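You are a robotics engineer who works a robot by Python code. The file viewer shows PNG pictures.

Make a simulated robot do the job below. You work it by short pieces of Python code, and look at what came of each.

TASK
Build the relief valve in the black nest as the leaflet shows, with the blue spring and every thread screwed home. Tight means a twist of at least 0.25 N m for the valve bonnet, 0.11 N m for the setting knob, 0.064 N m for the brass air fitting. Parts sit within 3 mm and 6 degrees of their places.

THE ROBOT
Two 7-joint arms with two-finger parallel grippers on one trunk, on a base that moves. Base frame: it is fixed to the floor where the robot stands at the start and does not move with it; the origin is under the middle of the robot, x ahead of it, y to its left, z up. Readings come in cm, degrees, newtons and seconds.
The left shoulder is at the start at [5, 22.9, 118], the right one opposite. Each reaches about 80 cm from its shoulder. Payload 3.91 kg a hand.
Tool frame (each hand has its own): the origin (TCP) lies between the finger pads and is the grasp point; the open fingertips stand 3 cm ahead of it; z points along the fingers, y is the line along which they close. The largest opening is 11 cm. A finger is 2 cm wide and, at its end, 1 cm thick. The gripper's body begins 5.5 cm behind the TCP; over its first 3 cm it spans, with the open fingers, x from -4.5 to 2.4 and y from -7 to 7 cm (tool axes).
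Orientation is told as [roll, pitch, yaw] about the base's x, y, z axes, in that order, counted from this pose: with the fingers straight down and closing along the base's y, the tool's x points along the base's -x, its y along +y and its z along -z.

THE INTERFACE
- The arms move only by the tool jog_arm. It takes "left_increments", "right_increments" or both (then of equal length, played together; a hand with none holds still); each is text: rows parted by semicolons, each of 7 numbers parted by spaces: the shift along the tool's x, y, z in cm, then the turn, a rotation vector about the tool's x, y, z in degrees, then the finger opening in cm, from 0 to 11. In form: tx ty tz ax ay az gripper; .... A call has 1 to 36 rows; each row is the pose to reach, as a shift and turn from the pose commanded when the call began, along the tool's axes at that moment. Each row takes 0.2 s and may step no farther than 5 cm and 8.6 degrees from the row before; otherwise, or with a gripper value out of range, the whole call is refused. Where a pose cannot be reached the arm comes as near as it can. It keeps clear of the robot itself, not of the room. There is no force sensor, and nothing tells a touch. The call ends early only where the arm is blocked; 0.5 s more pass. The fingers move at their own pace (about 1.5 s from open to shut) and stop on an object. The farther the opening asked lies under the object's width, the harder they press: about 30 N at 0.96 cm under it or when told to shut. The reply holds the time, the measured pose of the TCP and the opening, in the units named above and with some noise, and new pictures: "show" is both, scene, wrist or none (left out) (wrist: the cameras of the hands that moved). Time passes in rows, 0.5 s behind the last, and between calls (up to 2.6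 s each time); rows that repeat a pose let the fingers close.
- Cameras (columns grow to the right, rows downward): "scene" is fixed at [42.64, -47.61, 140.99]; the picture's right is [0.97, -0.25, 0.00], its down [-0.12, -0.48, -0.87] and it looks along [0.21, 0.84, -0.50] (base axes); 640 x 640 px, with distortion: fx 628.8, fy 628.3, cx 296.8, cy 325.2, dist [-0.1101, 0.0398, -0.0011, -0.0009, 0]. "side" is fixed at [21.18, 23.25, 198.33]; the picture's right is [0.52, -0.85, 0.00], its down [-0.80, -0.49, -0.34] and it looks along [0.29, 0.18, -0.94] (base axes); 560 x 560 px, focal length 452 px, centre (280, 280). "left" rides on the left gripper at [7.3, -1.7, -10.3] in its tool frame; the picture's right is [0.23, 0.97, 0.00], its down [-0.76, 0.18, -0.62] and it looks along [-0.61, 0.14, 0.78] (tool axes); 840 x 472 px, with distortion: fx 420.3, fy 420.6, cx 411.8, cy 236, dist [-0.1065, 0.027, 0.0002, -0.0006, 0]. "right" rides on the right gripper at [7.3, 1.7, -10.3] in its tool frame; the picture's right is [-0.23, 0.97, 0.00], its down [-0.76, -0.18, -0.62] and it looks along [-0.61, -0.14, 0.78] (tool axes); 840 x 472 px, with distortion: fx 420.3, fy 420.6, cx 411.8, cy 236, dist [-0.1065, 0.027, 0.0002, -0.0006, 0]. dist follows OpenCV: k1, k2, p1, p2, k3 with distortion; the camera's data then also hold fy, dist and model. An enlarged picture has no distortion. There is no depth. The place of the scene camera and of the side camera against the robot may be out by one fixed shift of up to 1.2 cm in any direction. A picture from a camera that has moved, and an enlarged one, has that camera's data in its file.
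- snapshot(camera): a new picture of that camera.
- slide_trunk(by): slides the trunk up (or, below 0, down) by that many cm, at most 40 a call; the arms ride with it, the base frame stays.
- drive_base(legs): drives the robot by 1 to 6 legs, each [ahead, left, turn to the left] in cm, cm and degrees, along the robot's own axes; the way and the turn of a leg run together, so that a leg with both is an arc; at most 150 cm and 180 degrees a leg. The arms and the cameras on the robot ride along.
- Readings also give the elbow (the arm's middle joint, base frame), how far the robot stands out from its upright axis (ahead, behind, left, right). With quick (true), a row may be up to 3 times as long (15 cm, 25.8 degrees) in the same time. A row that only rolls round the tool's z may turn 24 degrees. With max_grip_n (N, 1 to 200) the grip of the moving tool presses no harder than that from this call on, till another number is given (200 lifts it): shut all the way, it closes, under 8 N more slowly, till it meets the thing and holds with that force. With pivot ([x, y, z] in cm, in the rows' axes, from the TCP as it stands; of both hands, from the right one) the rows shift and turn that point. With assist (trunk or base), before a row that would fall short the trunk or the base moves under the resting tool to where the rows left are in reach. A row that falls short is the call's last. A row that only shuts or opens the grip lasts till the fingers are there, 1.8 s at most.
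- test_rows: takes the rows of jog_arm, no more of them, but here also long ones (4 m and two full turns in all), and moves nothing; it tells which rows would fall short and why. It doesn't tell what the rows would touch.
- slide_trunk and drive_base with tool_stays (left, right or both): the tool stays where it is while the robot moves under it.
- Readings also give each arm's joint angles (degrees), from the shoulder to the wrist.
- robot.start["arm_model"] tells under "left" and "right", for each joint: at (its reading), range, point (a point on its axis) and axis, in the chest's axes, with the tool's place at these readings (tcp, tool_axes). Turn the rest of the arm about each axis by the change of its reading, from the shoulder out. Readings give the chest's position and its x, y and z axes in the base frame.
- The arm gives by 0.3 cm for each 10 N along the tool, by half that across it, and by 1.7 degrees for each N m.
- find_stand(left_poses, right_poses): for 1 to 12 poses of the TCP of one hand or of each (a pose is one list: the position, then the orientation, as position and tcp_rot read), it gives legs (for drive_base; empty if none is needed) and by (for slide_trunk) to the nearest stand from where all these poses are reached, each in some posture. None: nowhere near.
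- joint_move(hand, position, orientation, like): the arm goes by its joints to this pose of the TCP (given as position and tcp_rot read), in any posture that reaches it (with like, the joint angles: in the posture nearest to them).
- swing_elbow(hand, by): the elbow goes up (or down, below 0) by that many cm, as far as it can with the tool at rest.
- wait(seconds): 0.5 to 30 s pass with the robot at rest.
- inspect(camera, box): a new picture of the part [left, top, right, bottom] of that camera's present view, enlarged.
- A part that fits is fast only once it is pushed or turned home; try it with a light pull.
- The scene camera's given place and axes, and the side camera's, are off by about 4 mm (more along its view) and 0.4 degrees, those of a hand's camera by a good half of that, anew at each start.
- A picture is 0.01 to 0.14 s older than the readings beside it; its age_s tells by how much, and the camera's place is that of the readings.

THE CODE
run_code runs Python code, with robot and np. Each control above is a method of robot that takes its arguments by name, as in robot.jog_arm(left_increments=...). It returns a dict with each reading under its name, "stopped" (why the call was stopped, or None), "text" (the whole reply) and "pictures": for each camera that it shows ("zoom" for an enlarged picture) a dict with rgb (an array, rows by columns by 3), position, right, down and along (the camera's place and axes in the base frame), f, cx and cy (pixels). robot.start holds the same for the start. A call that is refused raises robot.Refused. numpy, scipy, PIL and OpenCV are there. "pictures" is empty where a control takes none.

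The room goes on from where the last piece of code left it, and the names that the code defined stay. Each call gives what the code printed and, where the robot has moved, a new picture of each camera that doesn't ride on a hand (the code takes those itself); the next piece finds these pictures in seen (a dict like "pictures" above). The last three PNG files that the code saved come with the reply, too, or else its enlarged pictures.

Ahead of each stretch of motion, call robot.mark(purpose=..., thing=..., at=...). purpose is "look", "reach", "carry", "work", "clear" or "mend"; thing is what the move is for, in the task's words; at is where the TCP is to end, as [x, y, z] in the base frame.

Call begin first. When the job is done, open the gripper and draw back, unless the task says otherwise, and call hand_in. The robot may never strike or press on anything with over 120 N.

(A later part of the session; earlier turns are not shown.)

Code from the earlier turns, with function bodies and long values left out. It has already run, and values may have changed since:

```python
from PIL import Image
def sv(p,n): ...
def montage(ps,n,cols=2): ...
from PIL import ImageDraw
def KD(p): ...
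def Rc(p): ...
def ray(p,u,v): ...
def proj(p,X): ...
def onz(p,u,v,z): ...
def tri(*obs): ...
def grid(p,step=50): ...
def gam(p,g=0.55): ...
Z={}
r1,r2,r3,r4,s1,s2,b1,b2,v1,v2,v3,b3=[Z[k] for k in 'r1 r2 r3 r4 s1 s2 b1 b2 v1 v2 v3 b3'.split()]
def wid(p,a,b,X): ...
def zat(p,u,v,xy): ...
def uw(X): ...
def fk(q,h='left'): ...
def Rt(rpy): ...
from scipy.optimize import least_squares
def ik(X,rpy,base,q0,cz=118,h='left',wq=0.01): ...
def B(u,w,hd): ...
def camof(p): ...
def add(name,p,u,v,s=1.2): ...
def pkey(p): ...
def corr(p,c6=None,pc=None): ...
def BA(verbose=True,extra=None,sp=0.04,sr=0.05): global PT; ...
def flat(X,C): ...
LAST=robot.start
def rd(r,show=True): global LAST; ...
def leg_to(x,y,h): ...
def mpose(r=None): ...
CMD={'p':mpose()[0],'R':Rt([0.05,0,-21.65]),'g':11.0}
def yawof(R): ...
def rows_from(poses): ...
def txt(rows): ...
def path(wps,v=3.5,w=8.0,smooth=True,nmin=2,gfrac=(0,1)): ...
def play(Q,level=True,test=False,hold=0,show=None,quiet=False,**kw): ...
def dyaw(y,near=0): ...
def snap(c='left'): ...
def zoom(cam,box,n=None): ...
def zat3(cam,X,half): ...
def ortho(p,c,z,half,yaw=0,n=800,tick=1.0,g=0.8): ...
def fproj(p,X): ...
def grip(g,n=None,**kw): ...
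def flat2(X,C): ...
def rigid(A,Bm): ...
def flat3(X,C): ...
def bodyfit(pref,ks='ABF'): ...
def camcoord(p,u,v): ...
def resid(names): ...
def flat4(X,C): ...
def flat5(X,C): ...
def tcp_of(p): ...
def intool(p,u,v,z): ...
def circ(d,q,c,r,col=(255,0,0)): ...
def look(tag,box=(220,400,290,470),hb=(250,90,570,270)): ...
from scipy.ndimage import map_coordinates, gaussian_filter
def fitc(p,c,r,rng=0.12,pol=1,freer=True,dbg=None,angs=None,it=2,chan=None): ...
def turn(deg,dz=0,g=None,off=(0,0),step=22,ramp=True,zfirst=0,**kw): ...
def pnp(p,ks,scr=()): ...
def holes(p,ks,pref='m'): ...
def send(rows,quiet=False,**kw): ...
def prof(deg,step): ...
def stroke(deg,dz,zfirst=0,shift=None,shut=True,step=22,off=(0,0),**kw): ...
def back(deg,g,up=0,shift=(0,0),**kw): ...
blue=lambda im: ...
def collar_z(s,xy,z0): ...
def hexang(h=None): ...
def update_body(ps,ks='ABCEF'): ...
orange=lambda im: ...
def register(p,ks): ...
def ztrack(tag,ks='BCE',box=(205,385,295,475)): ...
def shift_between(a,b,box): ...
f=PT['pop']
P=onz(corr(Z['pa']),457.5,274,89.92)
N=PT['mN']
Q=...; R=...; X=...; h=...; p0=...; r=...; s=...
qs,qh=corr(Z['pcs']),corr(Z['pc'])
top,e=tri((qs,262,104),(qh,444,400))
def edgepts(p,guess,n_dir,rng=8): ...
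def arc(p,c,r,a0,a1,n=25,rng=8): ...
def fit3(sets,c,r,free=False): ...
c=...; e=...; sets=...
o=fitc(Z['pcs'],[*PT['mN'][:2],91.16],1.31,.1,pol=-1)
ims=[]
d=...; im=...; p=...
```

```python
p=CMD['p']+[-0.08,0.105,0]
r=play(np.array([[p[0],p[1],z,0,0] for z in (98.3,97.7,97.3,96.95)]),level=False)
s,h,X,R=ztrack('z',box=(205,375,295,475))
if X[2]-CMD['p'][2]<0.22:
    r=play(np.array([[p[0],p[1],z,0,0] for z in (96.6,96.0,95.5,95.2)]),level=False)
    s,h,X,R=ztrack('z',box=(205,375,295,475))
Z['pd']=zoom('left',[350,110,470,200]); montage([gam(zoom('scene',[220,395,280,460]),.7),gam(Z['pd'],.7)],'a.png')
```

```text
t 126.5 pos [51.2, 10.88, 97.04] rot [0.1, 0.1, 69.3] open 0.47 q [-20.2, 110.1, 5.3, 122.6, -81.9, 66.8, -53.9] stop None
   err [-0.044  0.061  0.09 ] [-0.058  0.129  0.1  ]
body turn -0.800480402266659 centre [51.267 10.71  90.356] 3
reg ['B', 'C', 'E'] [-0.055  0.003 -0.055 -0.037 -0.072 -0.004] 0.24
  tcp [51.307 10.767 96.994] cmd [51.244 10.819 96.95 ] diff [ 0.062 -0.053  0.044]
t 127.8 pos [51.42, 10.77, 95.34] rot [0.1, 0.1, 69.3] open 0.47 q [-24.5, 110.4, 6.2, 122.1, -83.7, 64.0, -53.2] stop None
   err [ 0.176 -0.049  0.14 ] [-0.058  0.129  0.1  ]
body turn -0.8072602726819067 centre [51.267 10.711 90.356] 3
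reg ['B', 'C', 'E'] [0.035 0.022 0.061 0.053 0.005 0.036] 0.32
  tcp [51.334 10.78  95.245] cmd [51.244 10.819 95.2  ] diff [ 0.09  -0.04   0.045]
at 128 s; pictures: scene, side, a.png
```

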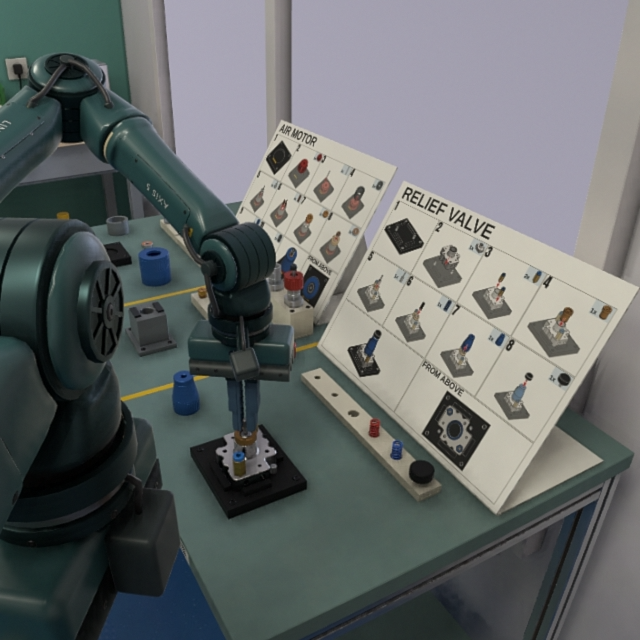

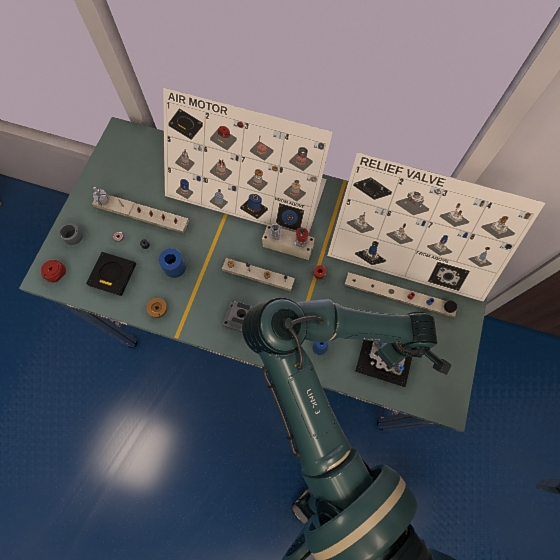

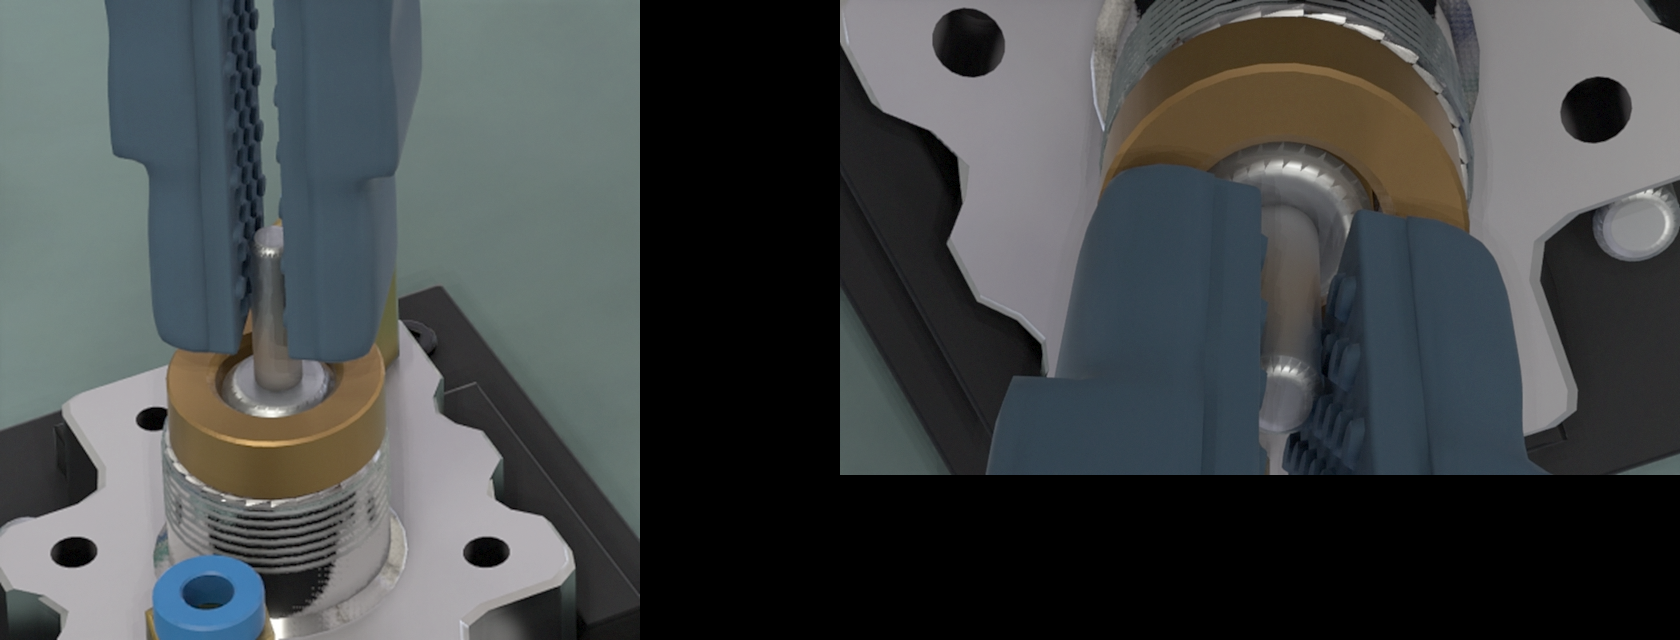

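```python
s0=Z['zs']; p=CMD['p']
r=play(np.array([[p[0],p[1],z,0,0] for z in (94.95,94.75,94.6)]),level=False)
s,h,X,R=ztrack('aa',box=(205,375,295,475))
Z['pe']=zoom('left',[350,110,470,200]); montage([gam(zoom('scene',[220,395,280,460]),.7),gam(Z['pe'],.7)],'a.png')
```

```text
t 128.6 pos [51.4, 10.76, 94.99] rot [0.0, -0.1, 69.3] open 0.47 q [-25.4, 110.4, 6.3, 122.1, -84.3, 63.4, -53.0] stop None
   err [ 0.156 -0.059  0.39 ] [ 0.094 -0.035  0.1  ]
body turn -0.8200909982672495 centre [51.267 10.709 90.356] 3
reg ['B', 'C', 'E'] [-0.102 -0.007 -0.088 -0.061 -0.086 -0.061] 0.31
  tcp [51.323 10.771 94.973] cmd [51.244 10.819 94.6  ] diff [ 0.079 -0.049  0.373]
at 129 s; pictures: scene, side, a.png
```

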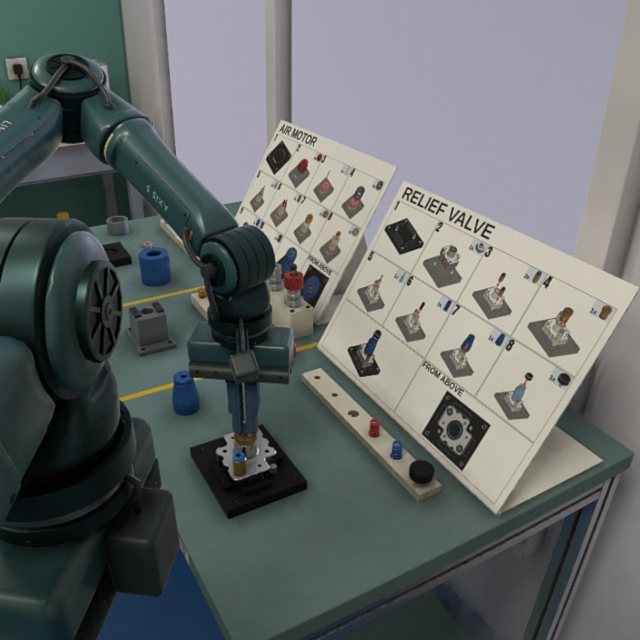

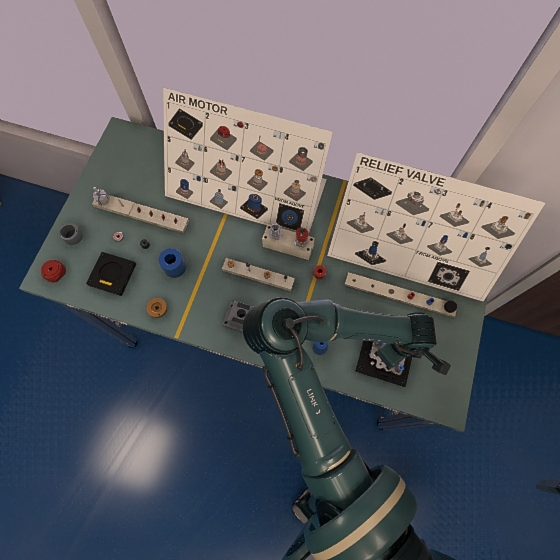

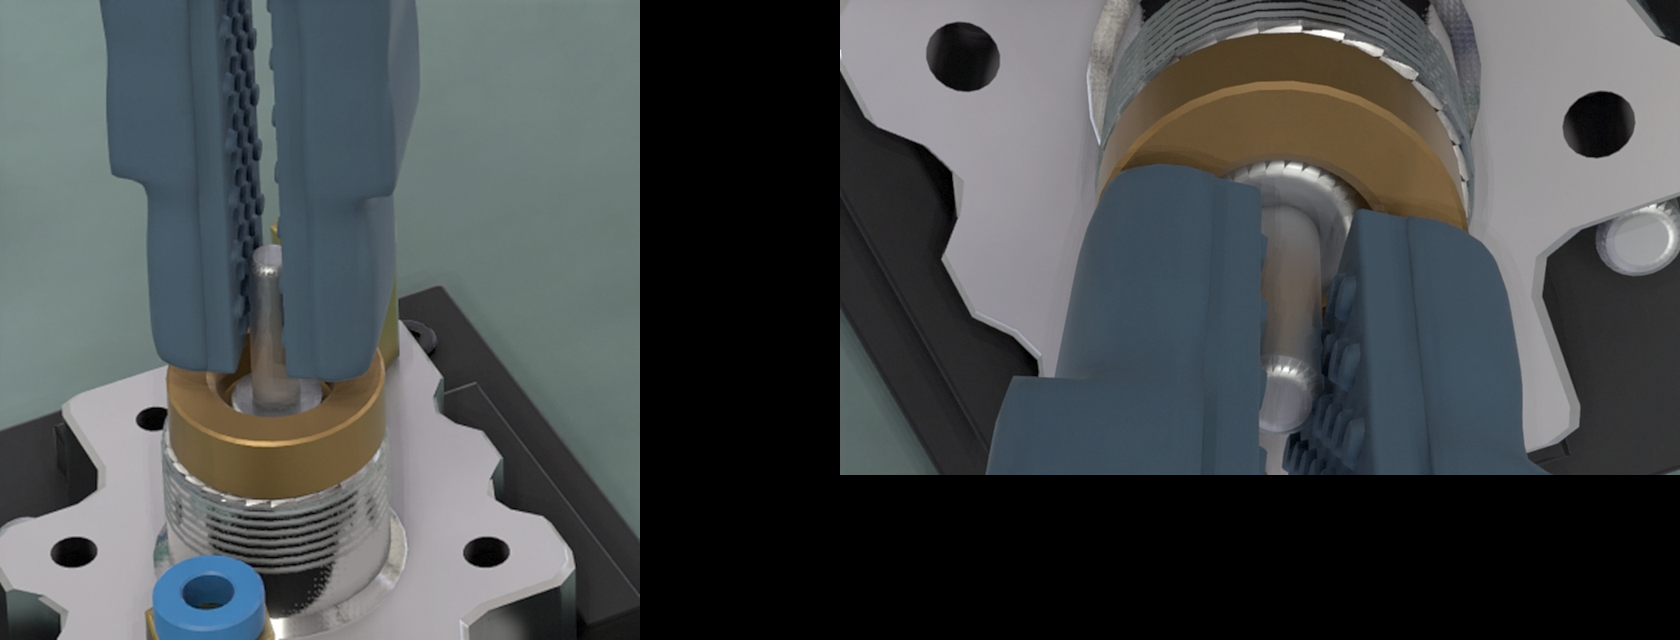

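```python
robot.mark(purpose='clear',thing='poppet',at=[51.3,10.8,97.5])
r=send([[0,0,-.28,0,0,0,0],[0,0,-.28,0,0,0,1.8]],max_grip_n=200)
f=PT['blue']; robot.mark(purpose='reach',thing='blue spring',at=[float(f[0]),float(f[1]),90.0])
p0=CMD['p'].copy()
Q=path([(p0+[0,0,2.1],0,1.8),(p0+[2.5,-.4,2.6],0,2.2),([f[0]-2.6,f[1]+.4,94.6],0,2.8),([f[0]-.17,f[1]+.05,92.4],0,2.8)],v=2.4)
print(play(Q,test=True)); r=play(Q)
h=zoom('left',[330,100,490,200]); Z['ba']=h; s=zoom('scene',[365,410,425,470]); Z['bas']=s
X,R=tcp_of(h); print(X)
montage([gam(s,.7),gam(h,.7)],'a.png')
Z['bs']=zoom('scene',[205,400,295,490]); Z['bd']=zoom('side',[355,325,417,387]); montage([gam(Z['bs'],.7),gam(Z['bd'],.7)],'b.png')
```

```text
t 129.3 pos [51.39, 10.75, 94.98] rot [0.0, -0.1, 69.2] open 1.77 q [-25.2, 110.5, 6.2, 122.2, -84.3, 63.4, -52.8] stop None
   err [ 0.146 -0.069  0.1  ] [ 0.093 -0.036  0.   ]
every row is in reach
t 132.1 pos [70.05, 7.74, 92.5] rot [0.3, -0.2, 69.3] open 2.77 q [-66.4, 135.2, 32.1, 71.8, -57.4, 59.9, -80.1] stop None
   err [ 0.115 -0.044  0.1  ] [0.293 0.21  0.101]
[70.034  7.697 92.478]
at 132 s; pictures: scene, side, a.png, b.png
```

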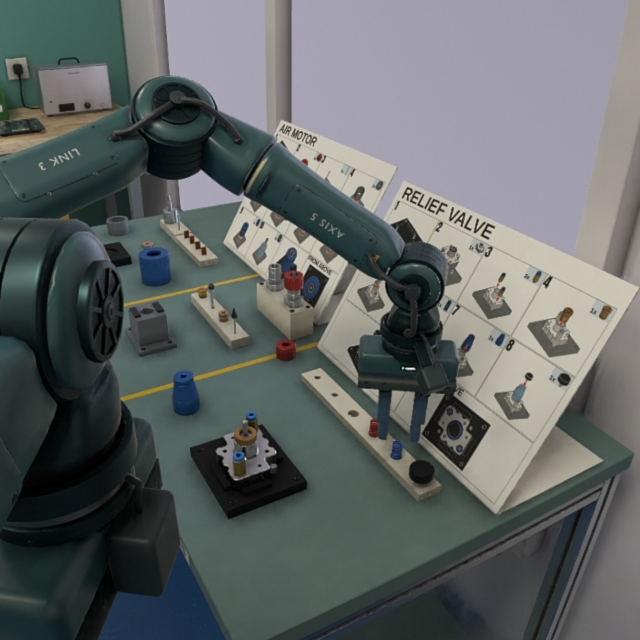

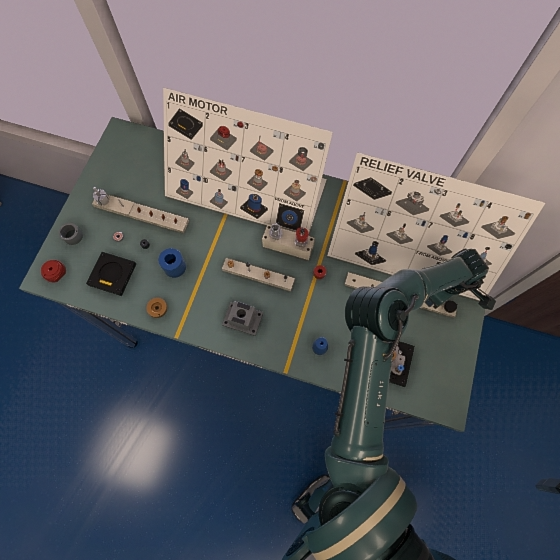

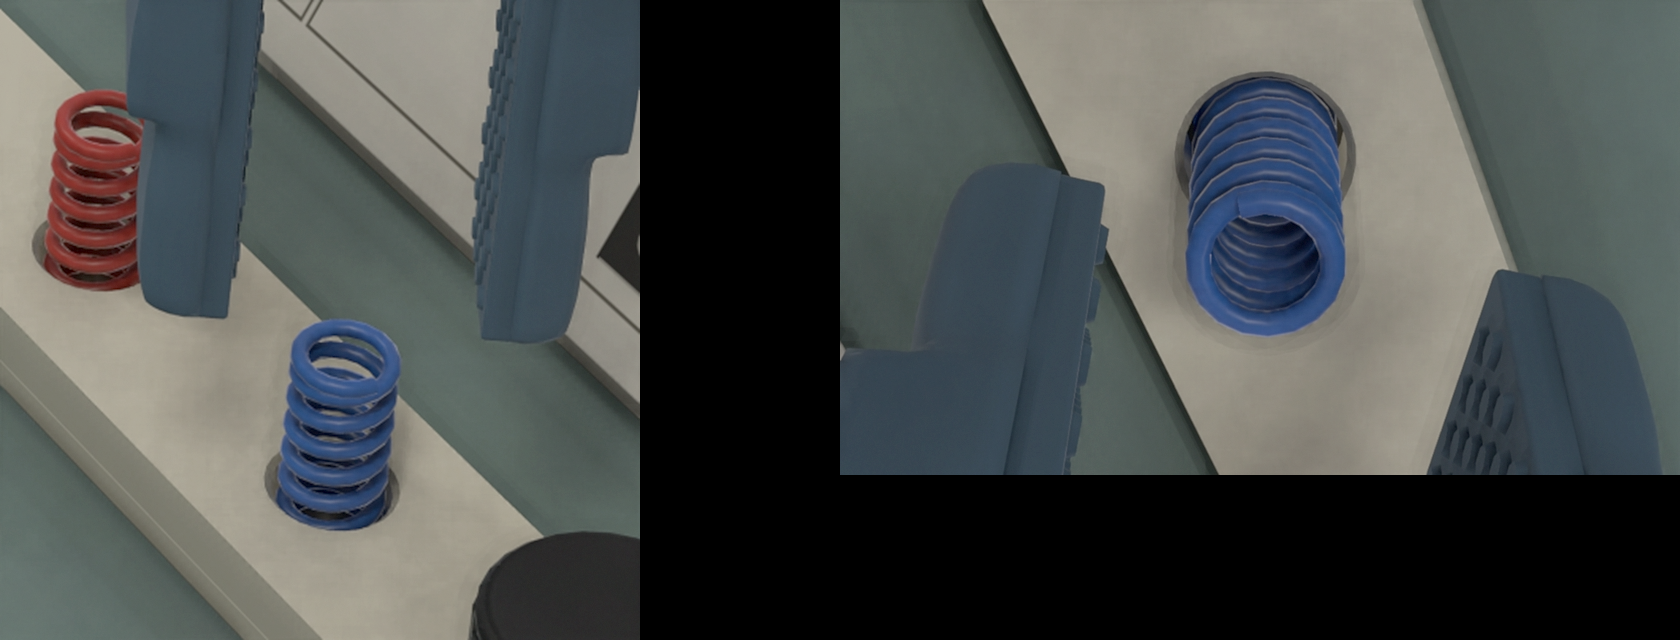

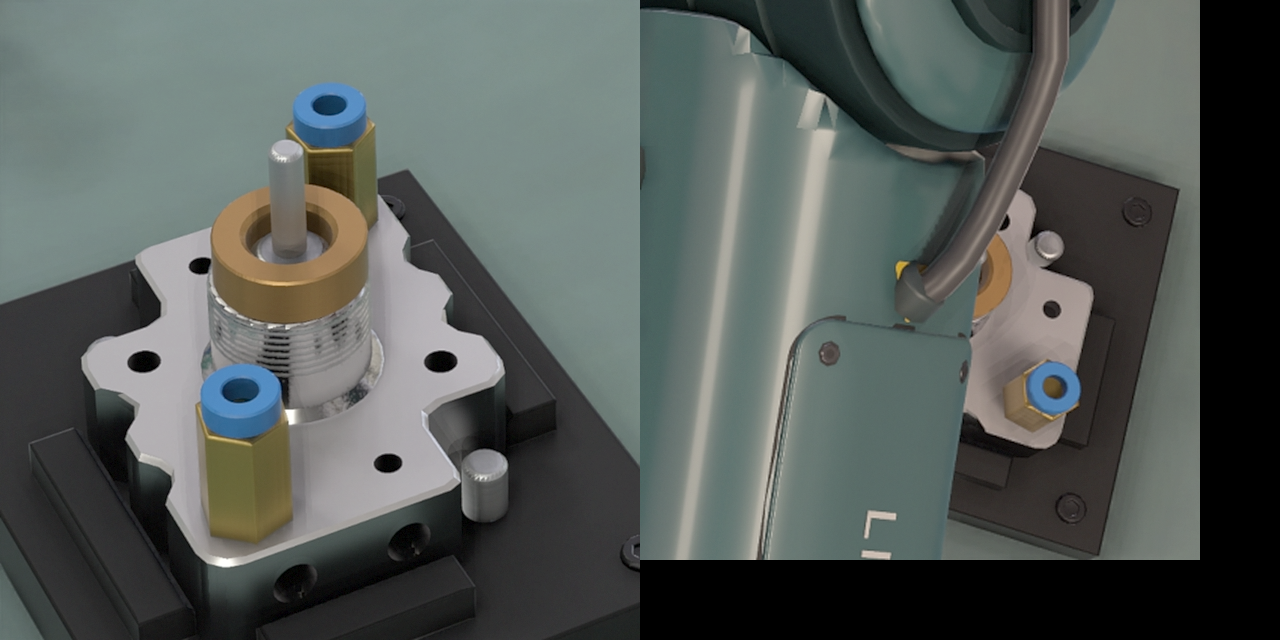

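```python
P,e=tri((corr(s),346,358),(corr(h),426,266)); print(P,e)
P=onz(corr(h),426,266,88.2); d=P-X; print(d)
p=CMD['p']+[d[0],d[1],0]
Q=np.array([[p[0],p[1],91.8,0,2.6],[p[0],p[1],90.7,0,2.4],[p[0],p[1],89.95,0,2.4]]); t=play(Q,level=False,test=True); print(t)
assert t.startswith('every')
r=play(Q,level=False)
r=grip(0,10)
Z['bb']=zoom('left',[350,110,470,220]); GSP=LAST; Z['bbs']=zoom('scene',[365,410,425,470])
montage([gam(Z['bbs'],.7),gam(Z['bb'],.7)],'a.png')
```

```text
[70.16   7.876 87.982] [0.032 0.032]
[ 0.088  0.089 -4.278]
every row is in reach
t 133.1 pos [69.98, 8.03, 90.06] rot [0.3, -0.2, 69.3] open 2.42 q [-66.7, 140.1, 23.0, 70.5, -48.0, 53.2, -84.5] stop None
   err [-0.044  0.157  0.11 ] [0.293 0.21  0.101]
t 134.5 pos [70.08, 7.88, 90.11] rot [0.3, -0.2, 69.2] open 1.23 q [-66.9, 140.1, 23.1, 70.1, -47.9, 53.4, -84.7] stop None
   err [0.056 0.007 0.16 ] [0.293 0.209 0.001]
at 135 s; pictures: scene, side, a.png
```

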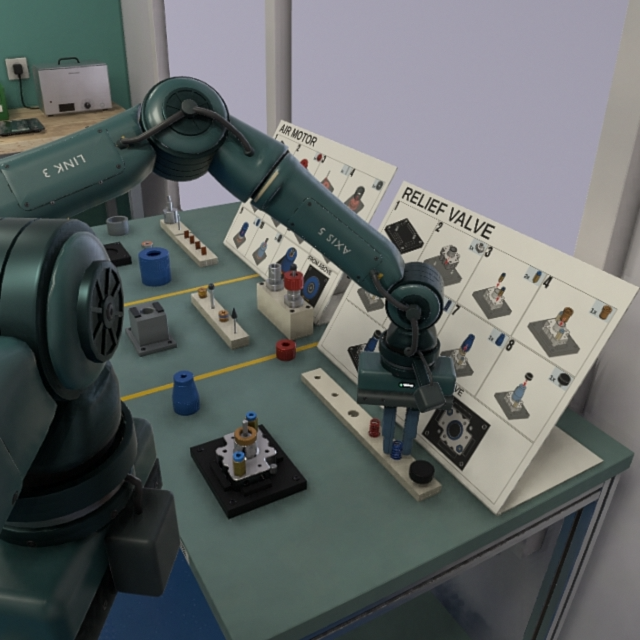

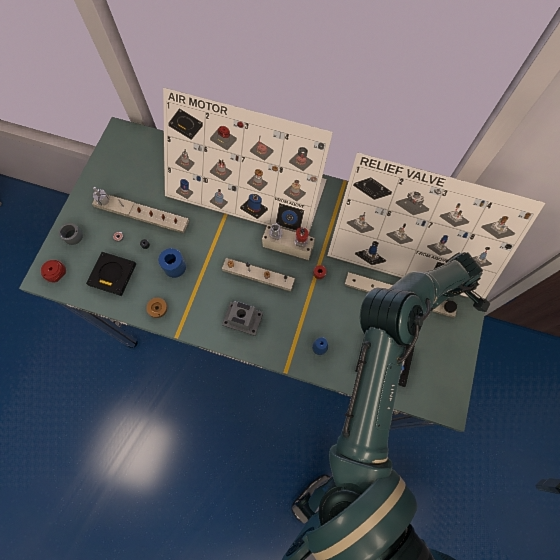

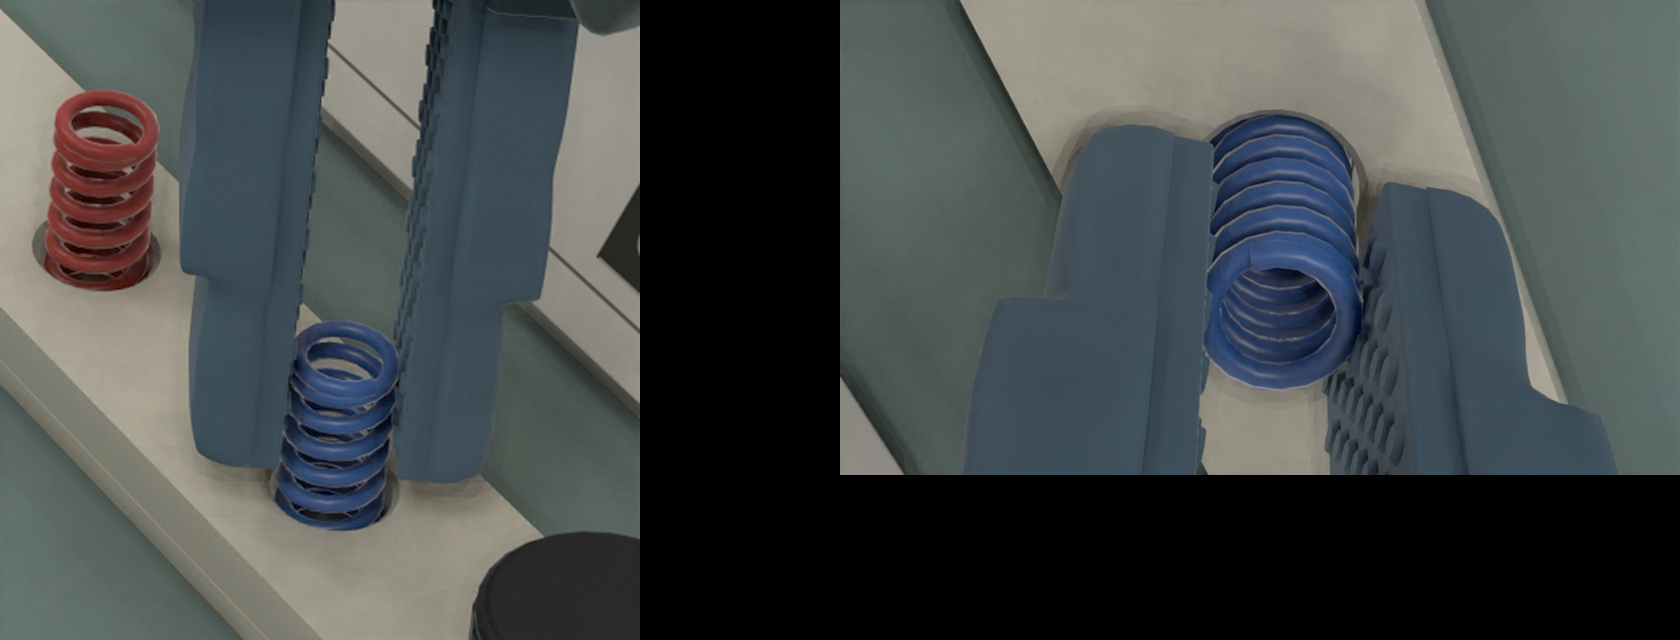

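```python
N=PT['mN']; robot.mark(purpose='carry',thing='blue spring',at=[float(N[0]),float(N[1]),95.7])
p0=CMD['p'].copy()
Q=path([(p0+[0,0,2.2],0,0),(p0+[-2,.2,5.5],0,0),([N[0]+3.5,N[1]-.3,99.4],0,0),([N[0]-.03,N[1]+.05,99.2],0,0),([N[0]-.03,N[1]+.05,98.7],0,0)],v=2.2)
print(play(Q,test=True)); r=play(Q)
s,h,X,R=ztrack('ab',box=(205,375,295,475)); Z['bc']=zoom('left',[350,110,470,220]); Z['bcs']=zoom('scene',[220,385,280,450])
montage([gam(Z['bcs'],.7),gam(Z['bc'],.7),gam(h,.7)],'a.png')
```

```text
every row is in reach
t 137.3 pos [51.2, 10.92, 98.67] rot [0.0, -0.2, 69.2] open 1.23 q [-16.8, 130.8, -6.8, 123.1, -65.0, 49.3, -62.0] stop None
   err [-0.037  0.161 -0.03 ] [ 0.187 -0.071  0.   ]
body turn -0.8183498837748769 centre [51.267 10.71  90.356] 3
reg ['B', 'C', 'E'] [-0.086  0.018  0.024  0.02  -0.111 -0.044] 0.21
  tcp [51.227 10.741 98.689] cmd [51.237 10.759 98.7  ] diff [-0.01  -0.018 -0.011]
at 137 s; pictures: scene, side, a.png
```

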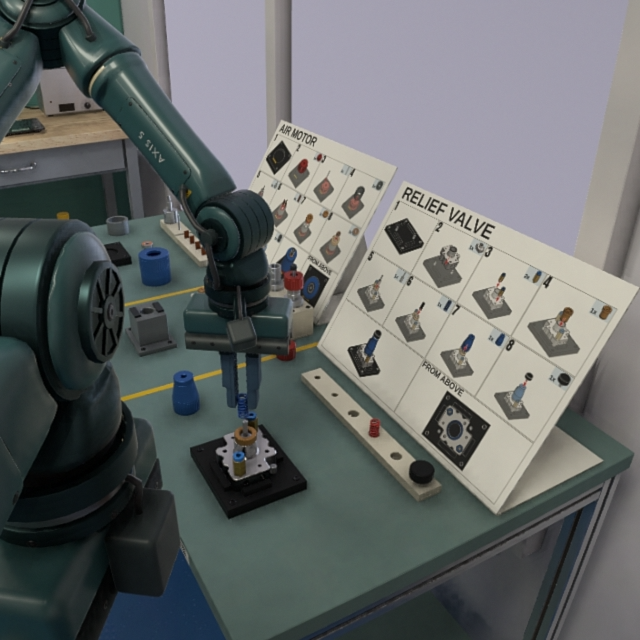

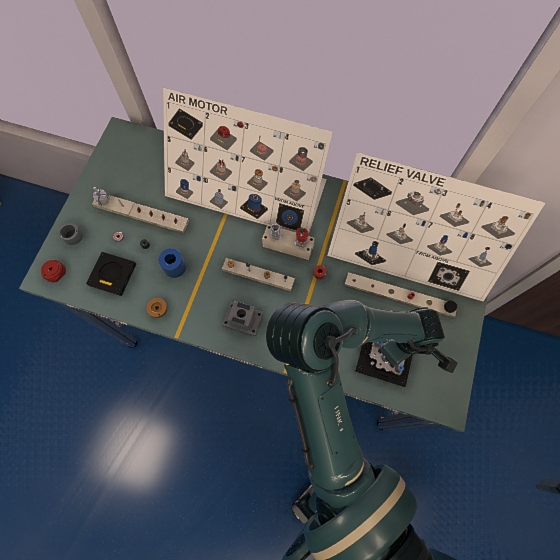

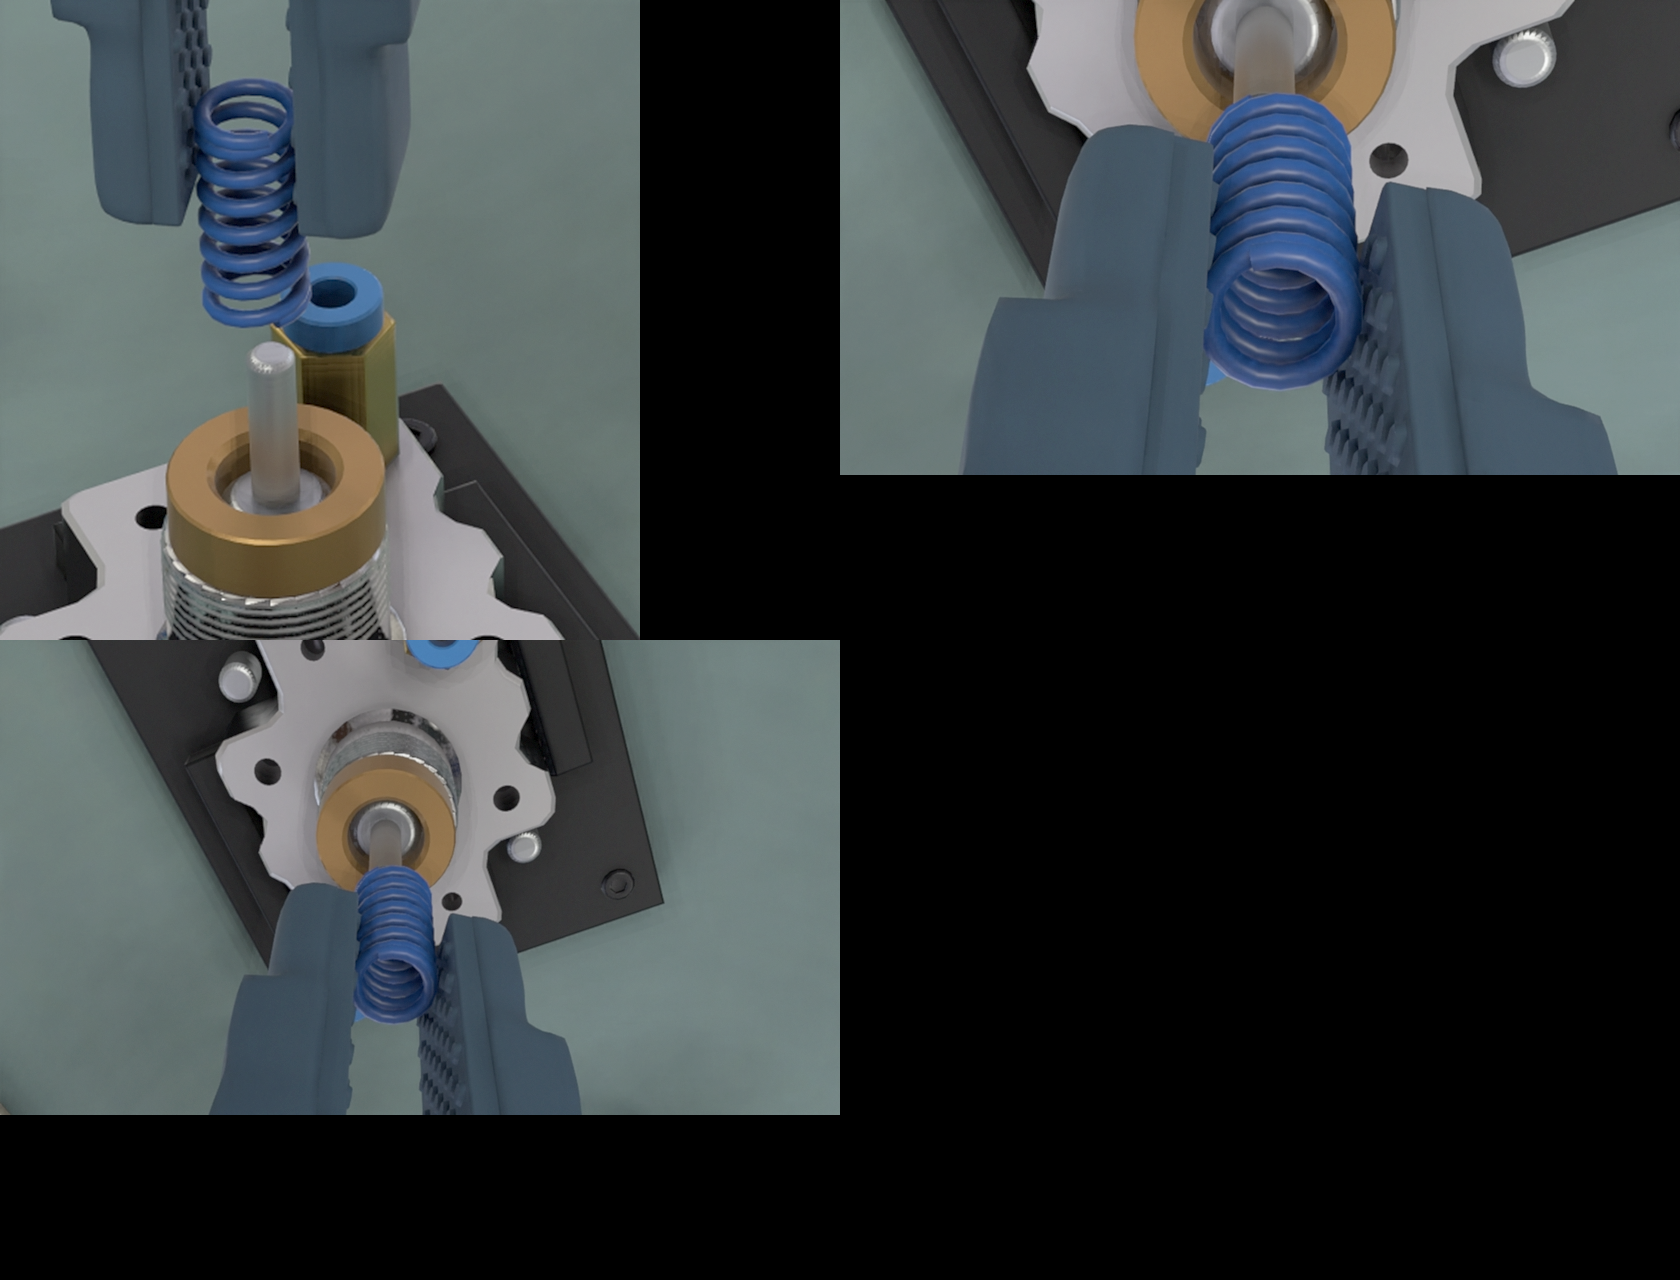

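```python
qs,qh=corr(Z['bcs']),corr(Z['bc'])
top,e=tri((qs,246,113),(qh,443,318)); print('top',top,e,R.T@(top-X))
c=top-[0,0,2.6]
for it in range(2):
    sets=[(Z['bcs'],arc(Z['bcs'],c,.66,262-75,262+25,rng=8)),(Z['bc'],arc(Z['bc'],c,.66,240-45,240+60,rng=8))]
    x,e=fit3(sets,c,.66); c=x[:3]; print(x,e)
c2=np.array([51.3,10.72,91.2])
for it in range(2):
    S2=[(Z['bcs'],arc(Z['bcs'],c2,1.34,100,240,rng=6)),(Z['bcs'],arc(Z['bcs'],c2,1.34,-60,40,rng=6)),(Z['abh'],arc(Z['abh'],c2,1.34,-40,30,rng=5)),(Z['abh'],arc(Z['abh'],c2,1.34,110,190,rng=5))]
    x,e=fit3(S2,c2,1.34,True); c2=x[:3]; print('seat',x,e)
print('stem',zat(qs,270.5,354,c2))
ims=[]
for p,E in sets:
    im=Image.fromarray(gam(p,.7)); d=ImageDraw.Draw(im); circ(d,corr(p),c,.66); circ(d,corr(p),c2,1.34,(0,255,0))
    for u,v in E: d.ellipse([u-1,v-1,u+1,v+1],fill=(255,255,0))
    ims.append(np.array(im))
montage(ims,'a.png')
```

```text
top [51.15  10.575 96.908] [0.001 0.001] [0.188 0.008 1.781]
[51.165 10.606 94.183  0.66 ] 0.03494440268717049
[51.165 10.605 94.181  0.66 ] 0.015394996983818247
seat [51.311 10.69  91.304  1.351] 0.010706742803511346
seat [51.313 10.699 91.299  1.35 ] 0.008418923684608887
stem [51.327 10.697 93.154]
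at 137 s; pictures: a.png
```

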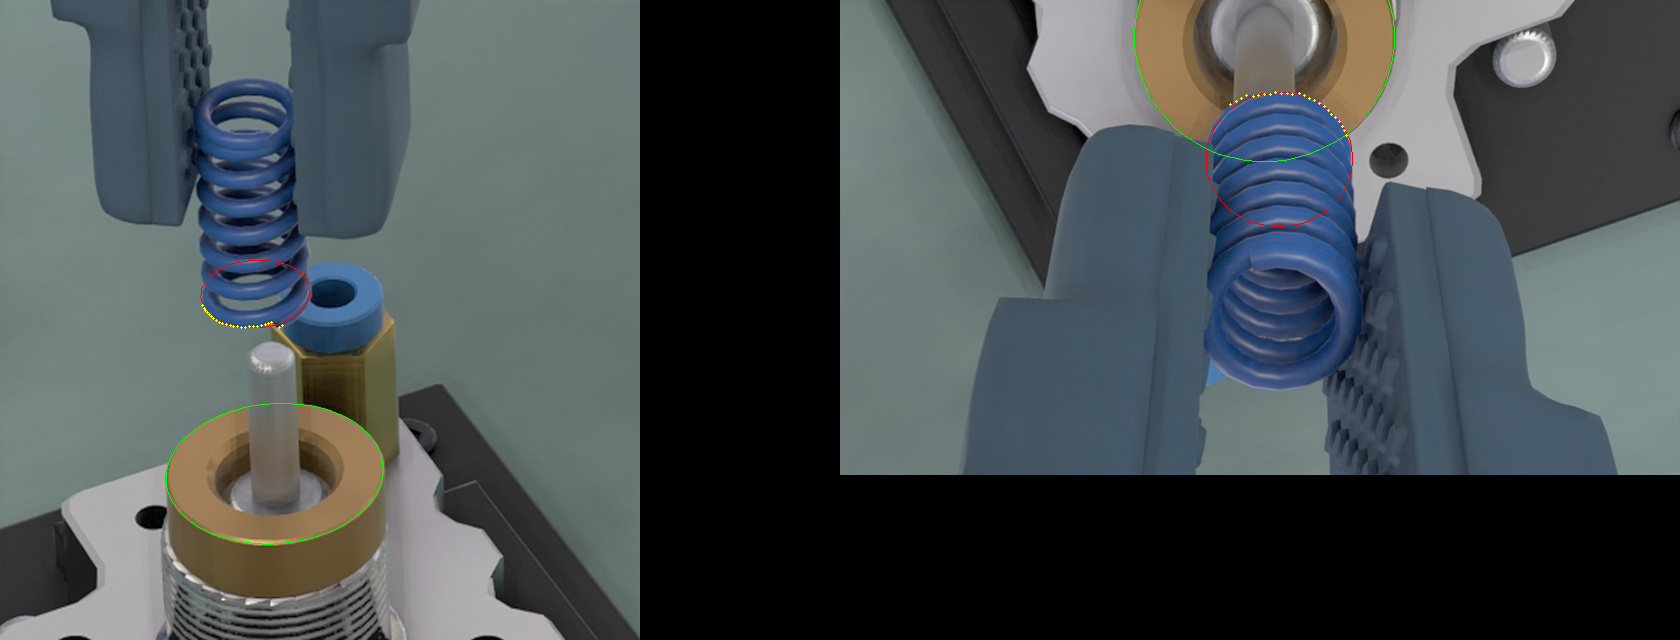

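```python
p=CMD['p']+[0.155,0.095,0]
r=play(np.array([[p[0],p[1],z,0,0] for z in (98.4,98.0,97.6,97.25)]),level=False)
s,h,X,R=ztrack('ac',box=(205,375,295,475)); z1=zoom('left',[350,110,470,220]); sh=shift_between(Z['bc'],z1,(390,240,500,380)); print(sh)
if X[2]-CMD['p'][2]<0.18 and abs(sh[1])<4:
    r=play(np.array([[p[0],p[1],z,0,0] for z in (96.9,96.3,95.8,95.55,95.4)]),level=False)
    s,h,X,R=ztrack('ac',box=(205,375,295,475)); z1=zoom('left',[350,110,470,220]); print(shift_between(Z['bc'],z1,(390,240,500,380)))
montage([gam(zoom('scene',[220,395,280,460]),.7),gam(z1,.7)],'a.png')
```

```text
t 138.3 pos [51.46, 10.84, 97.2] rot [0.2, -0.2, 69.2] open 1.23 q [-20.0, 130.4, -6.3, 122.3, -66.7, 47.4, -61.2] stop None
   err [ 0.068 -0.014 -0.05 ] [0.258 0.116 0.001]
body turn -0.8032326348796529 centre [51.267 10.71  90.356] 3
reg ['B', 'C', 'E'] [ 0.013 -0.026  0.04  -0.005  0.023 -0.049] 0.44
  tcp [51.412 10.84  97.24 ] cmd [51.392 10.854 97.25 ] diff [ 0.02  -0.014 -0.01 ]
(np.float64(0.020811406895518303), np.float64(0.014505536295473576), np.float32(0.9825735))
t 139.5 pos [51.32, 10.81, 95.61] rot [0.1, -0.2, 69.2] open 1.23 q [-23.7, 130.9, -6.2, 122.1, -68.4, 44.1, -59.9] stop None
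   err [-0.072 -0.044  0.21 ] [0.222 0.022 0.   ]
body turn -0.8224721873466729 centre [51.267 10.709 90.356] 3
reg ['B', 'C', 'E'] [-0.052 -0.037  0.014 -0.038 -0.057 -0.021] 0.17
  tcp [51.439 10.821 95.534] cmd [51.392 10.854 95.4  ] diff [ 0.047 -0.033  0.134]
(np.float64(0.33647212386131287), np.float64(1.0100880162790418), np.float32(0.6803033))
at 140 s; pictures: scene, side, a.png
```

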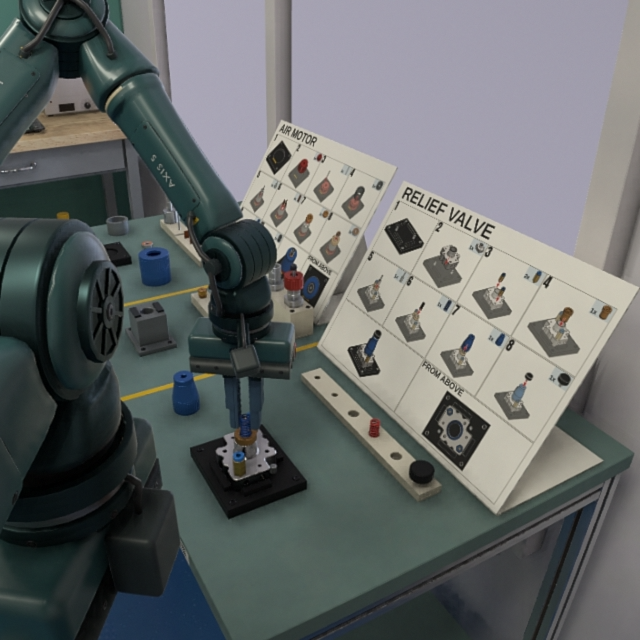

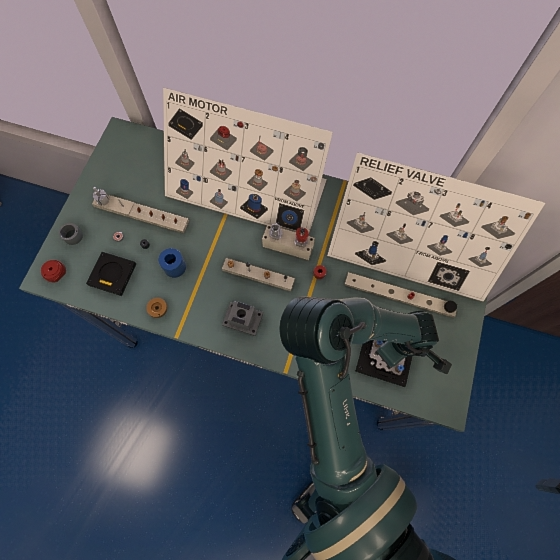

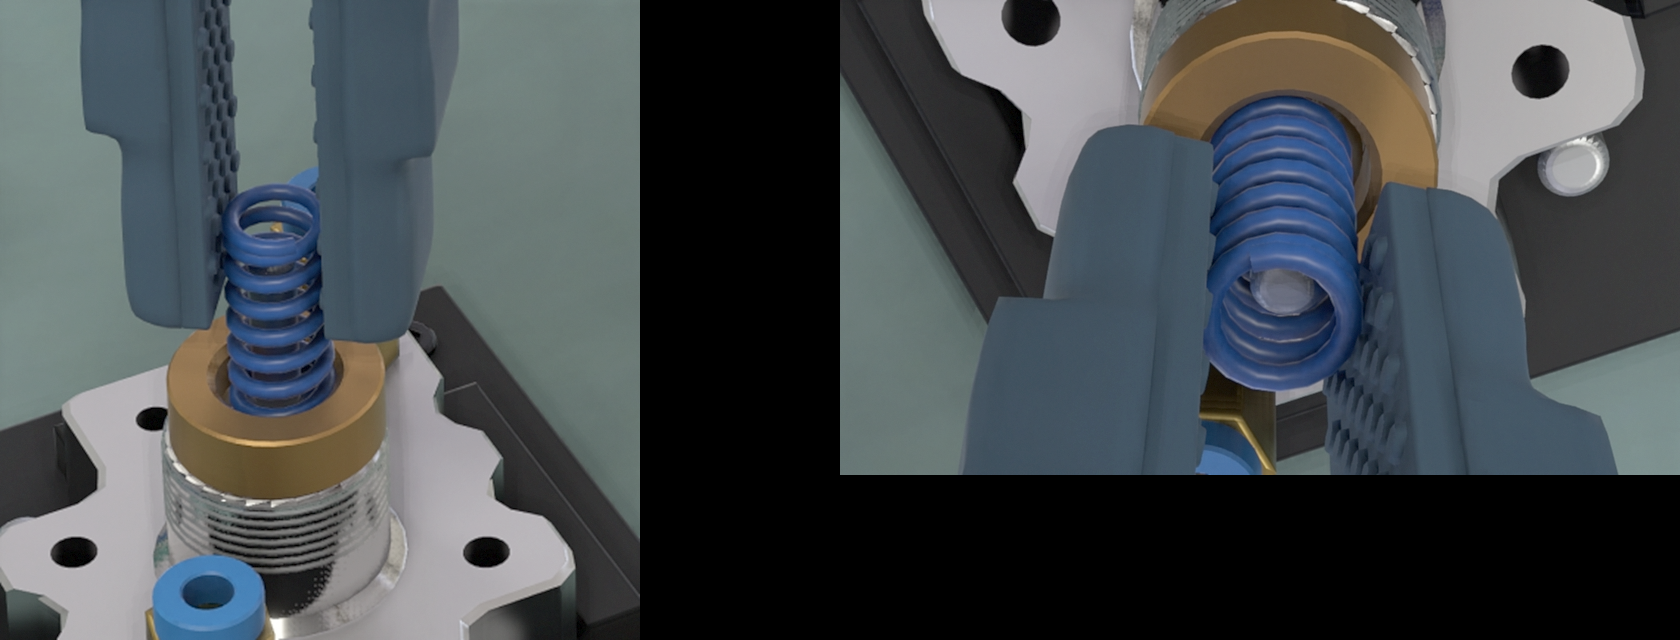

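```python
robot.mark(purpose='clear',thing='blue spring',at=[51.4,10.85,98])
r=send([[0,0,-.12,0,0,0,0],[0,0,-.12,0,0,0,2.6]],max_grip_n=200)
chk=zoom('scene',[160,360,215,420]); f=PT['bon']; print(shift_between(zoom('scene',[155,360,220,425]),b1,(200,120,370,240)))
robot.mark(purpose='reach',thing='valve bonnet',at=[float(f[0]),float(f[1]),92.9])
p0=CMD['p'].copy(); dy=dyaw(180,110)
Q=path([(p0+[0,0,2.2],0,2.6),(p0+[-.7,2,2.8],14,3.2),([f[0]+.4,f[1]-1.5,96.6],dy-10,4.6),([f[0],f[1],94.8],dy,4.6)],v=2.0,w=8.3)
print(len(Q),play(Q,test=True)); r=play(Q)
h=zoom('left',[310,80,510,210]); Z['na']=h; s=zoom('scene',[155,355,220,425]); Z['nas']=s
X,R=tcp_of(h); o=fitc(h,f,1.39,.25,pol=0); print(X,o,o[0]-X)
im=Image.fromarray(gam(h,.7)); circ(ImageDraw.Draw(im),corr(h),o[0],o[1]); montage([gam(s,.7),np.array(im)],'a.png')
Z['bs']=zoom('scene',[205,395,295,485]); Z['bd']=zoom('side',[355,325,417,387]); montage([gam(Z['bs'],.7),gam(Z['bd'],.7)],'b.png')
```

```text
t 140.2 pos [51.31, 10.81, 95.6] rot [0.1, -0.2, 69.2] open 2.56 q [-23.7, 130.9, -6.2, 122.2, -68.5, 44.0, -59.9] stop None
   err [-0.082 -0.044  0.08 ] [0.222 0.022 0.   ]
(np.float64(-0.14460448920726776), np.float64(0.01488933153450489), np.float32(0.96694916))
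16 every row is in reach
t 144.0 pos [45.41, 25.92, 94.93] rot [0.0, 0.0, -180.1] open 4.55 q [-2.0, 135.2, -49.2, 123.4, -56.6, 31.4, 14.7] stop None
   err [0.127 0.031 0.13 ] [ 0.   0.  -0.1]
[45.328 25.86  94.821] (array([45.271, 25.926, 90.524]), np.float64(1.3849191590664458), array([426.514, 274.008]), np.float64(0.5888888888888889)) [-0.057  0.066 -4.297]
at 144 s; pictures: scene, side, a.png, b.png
```

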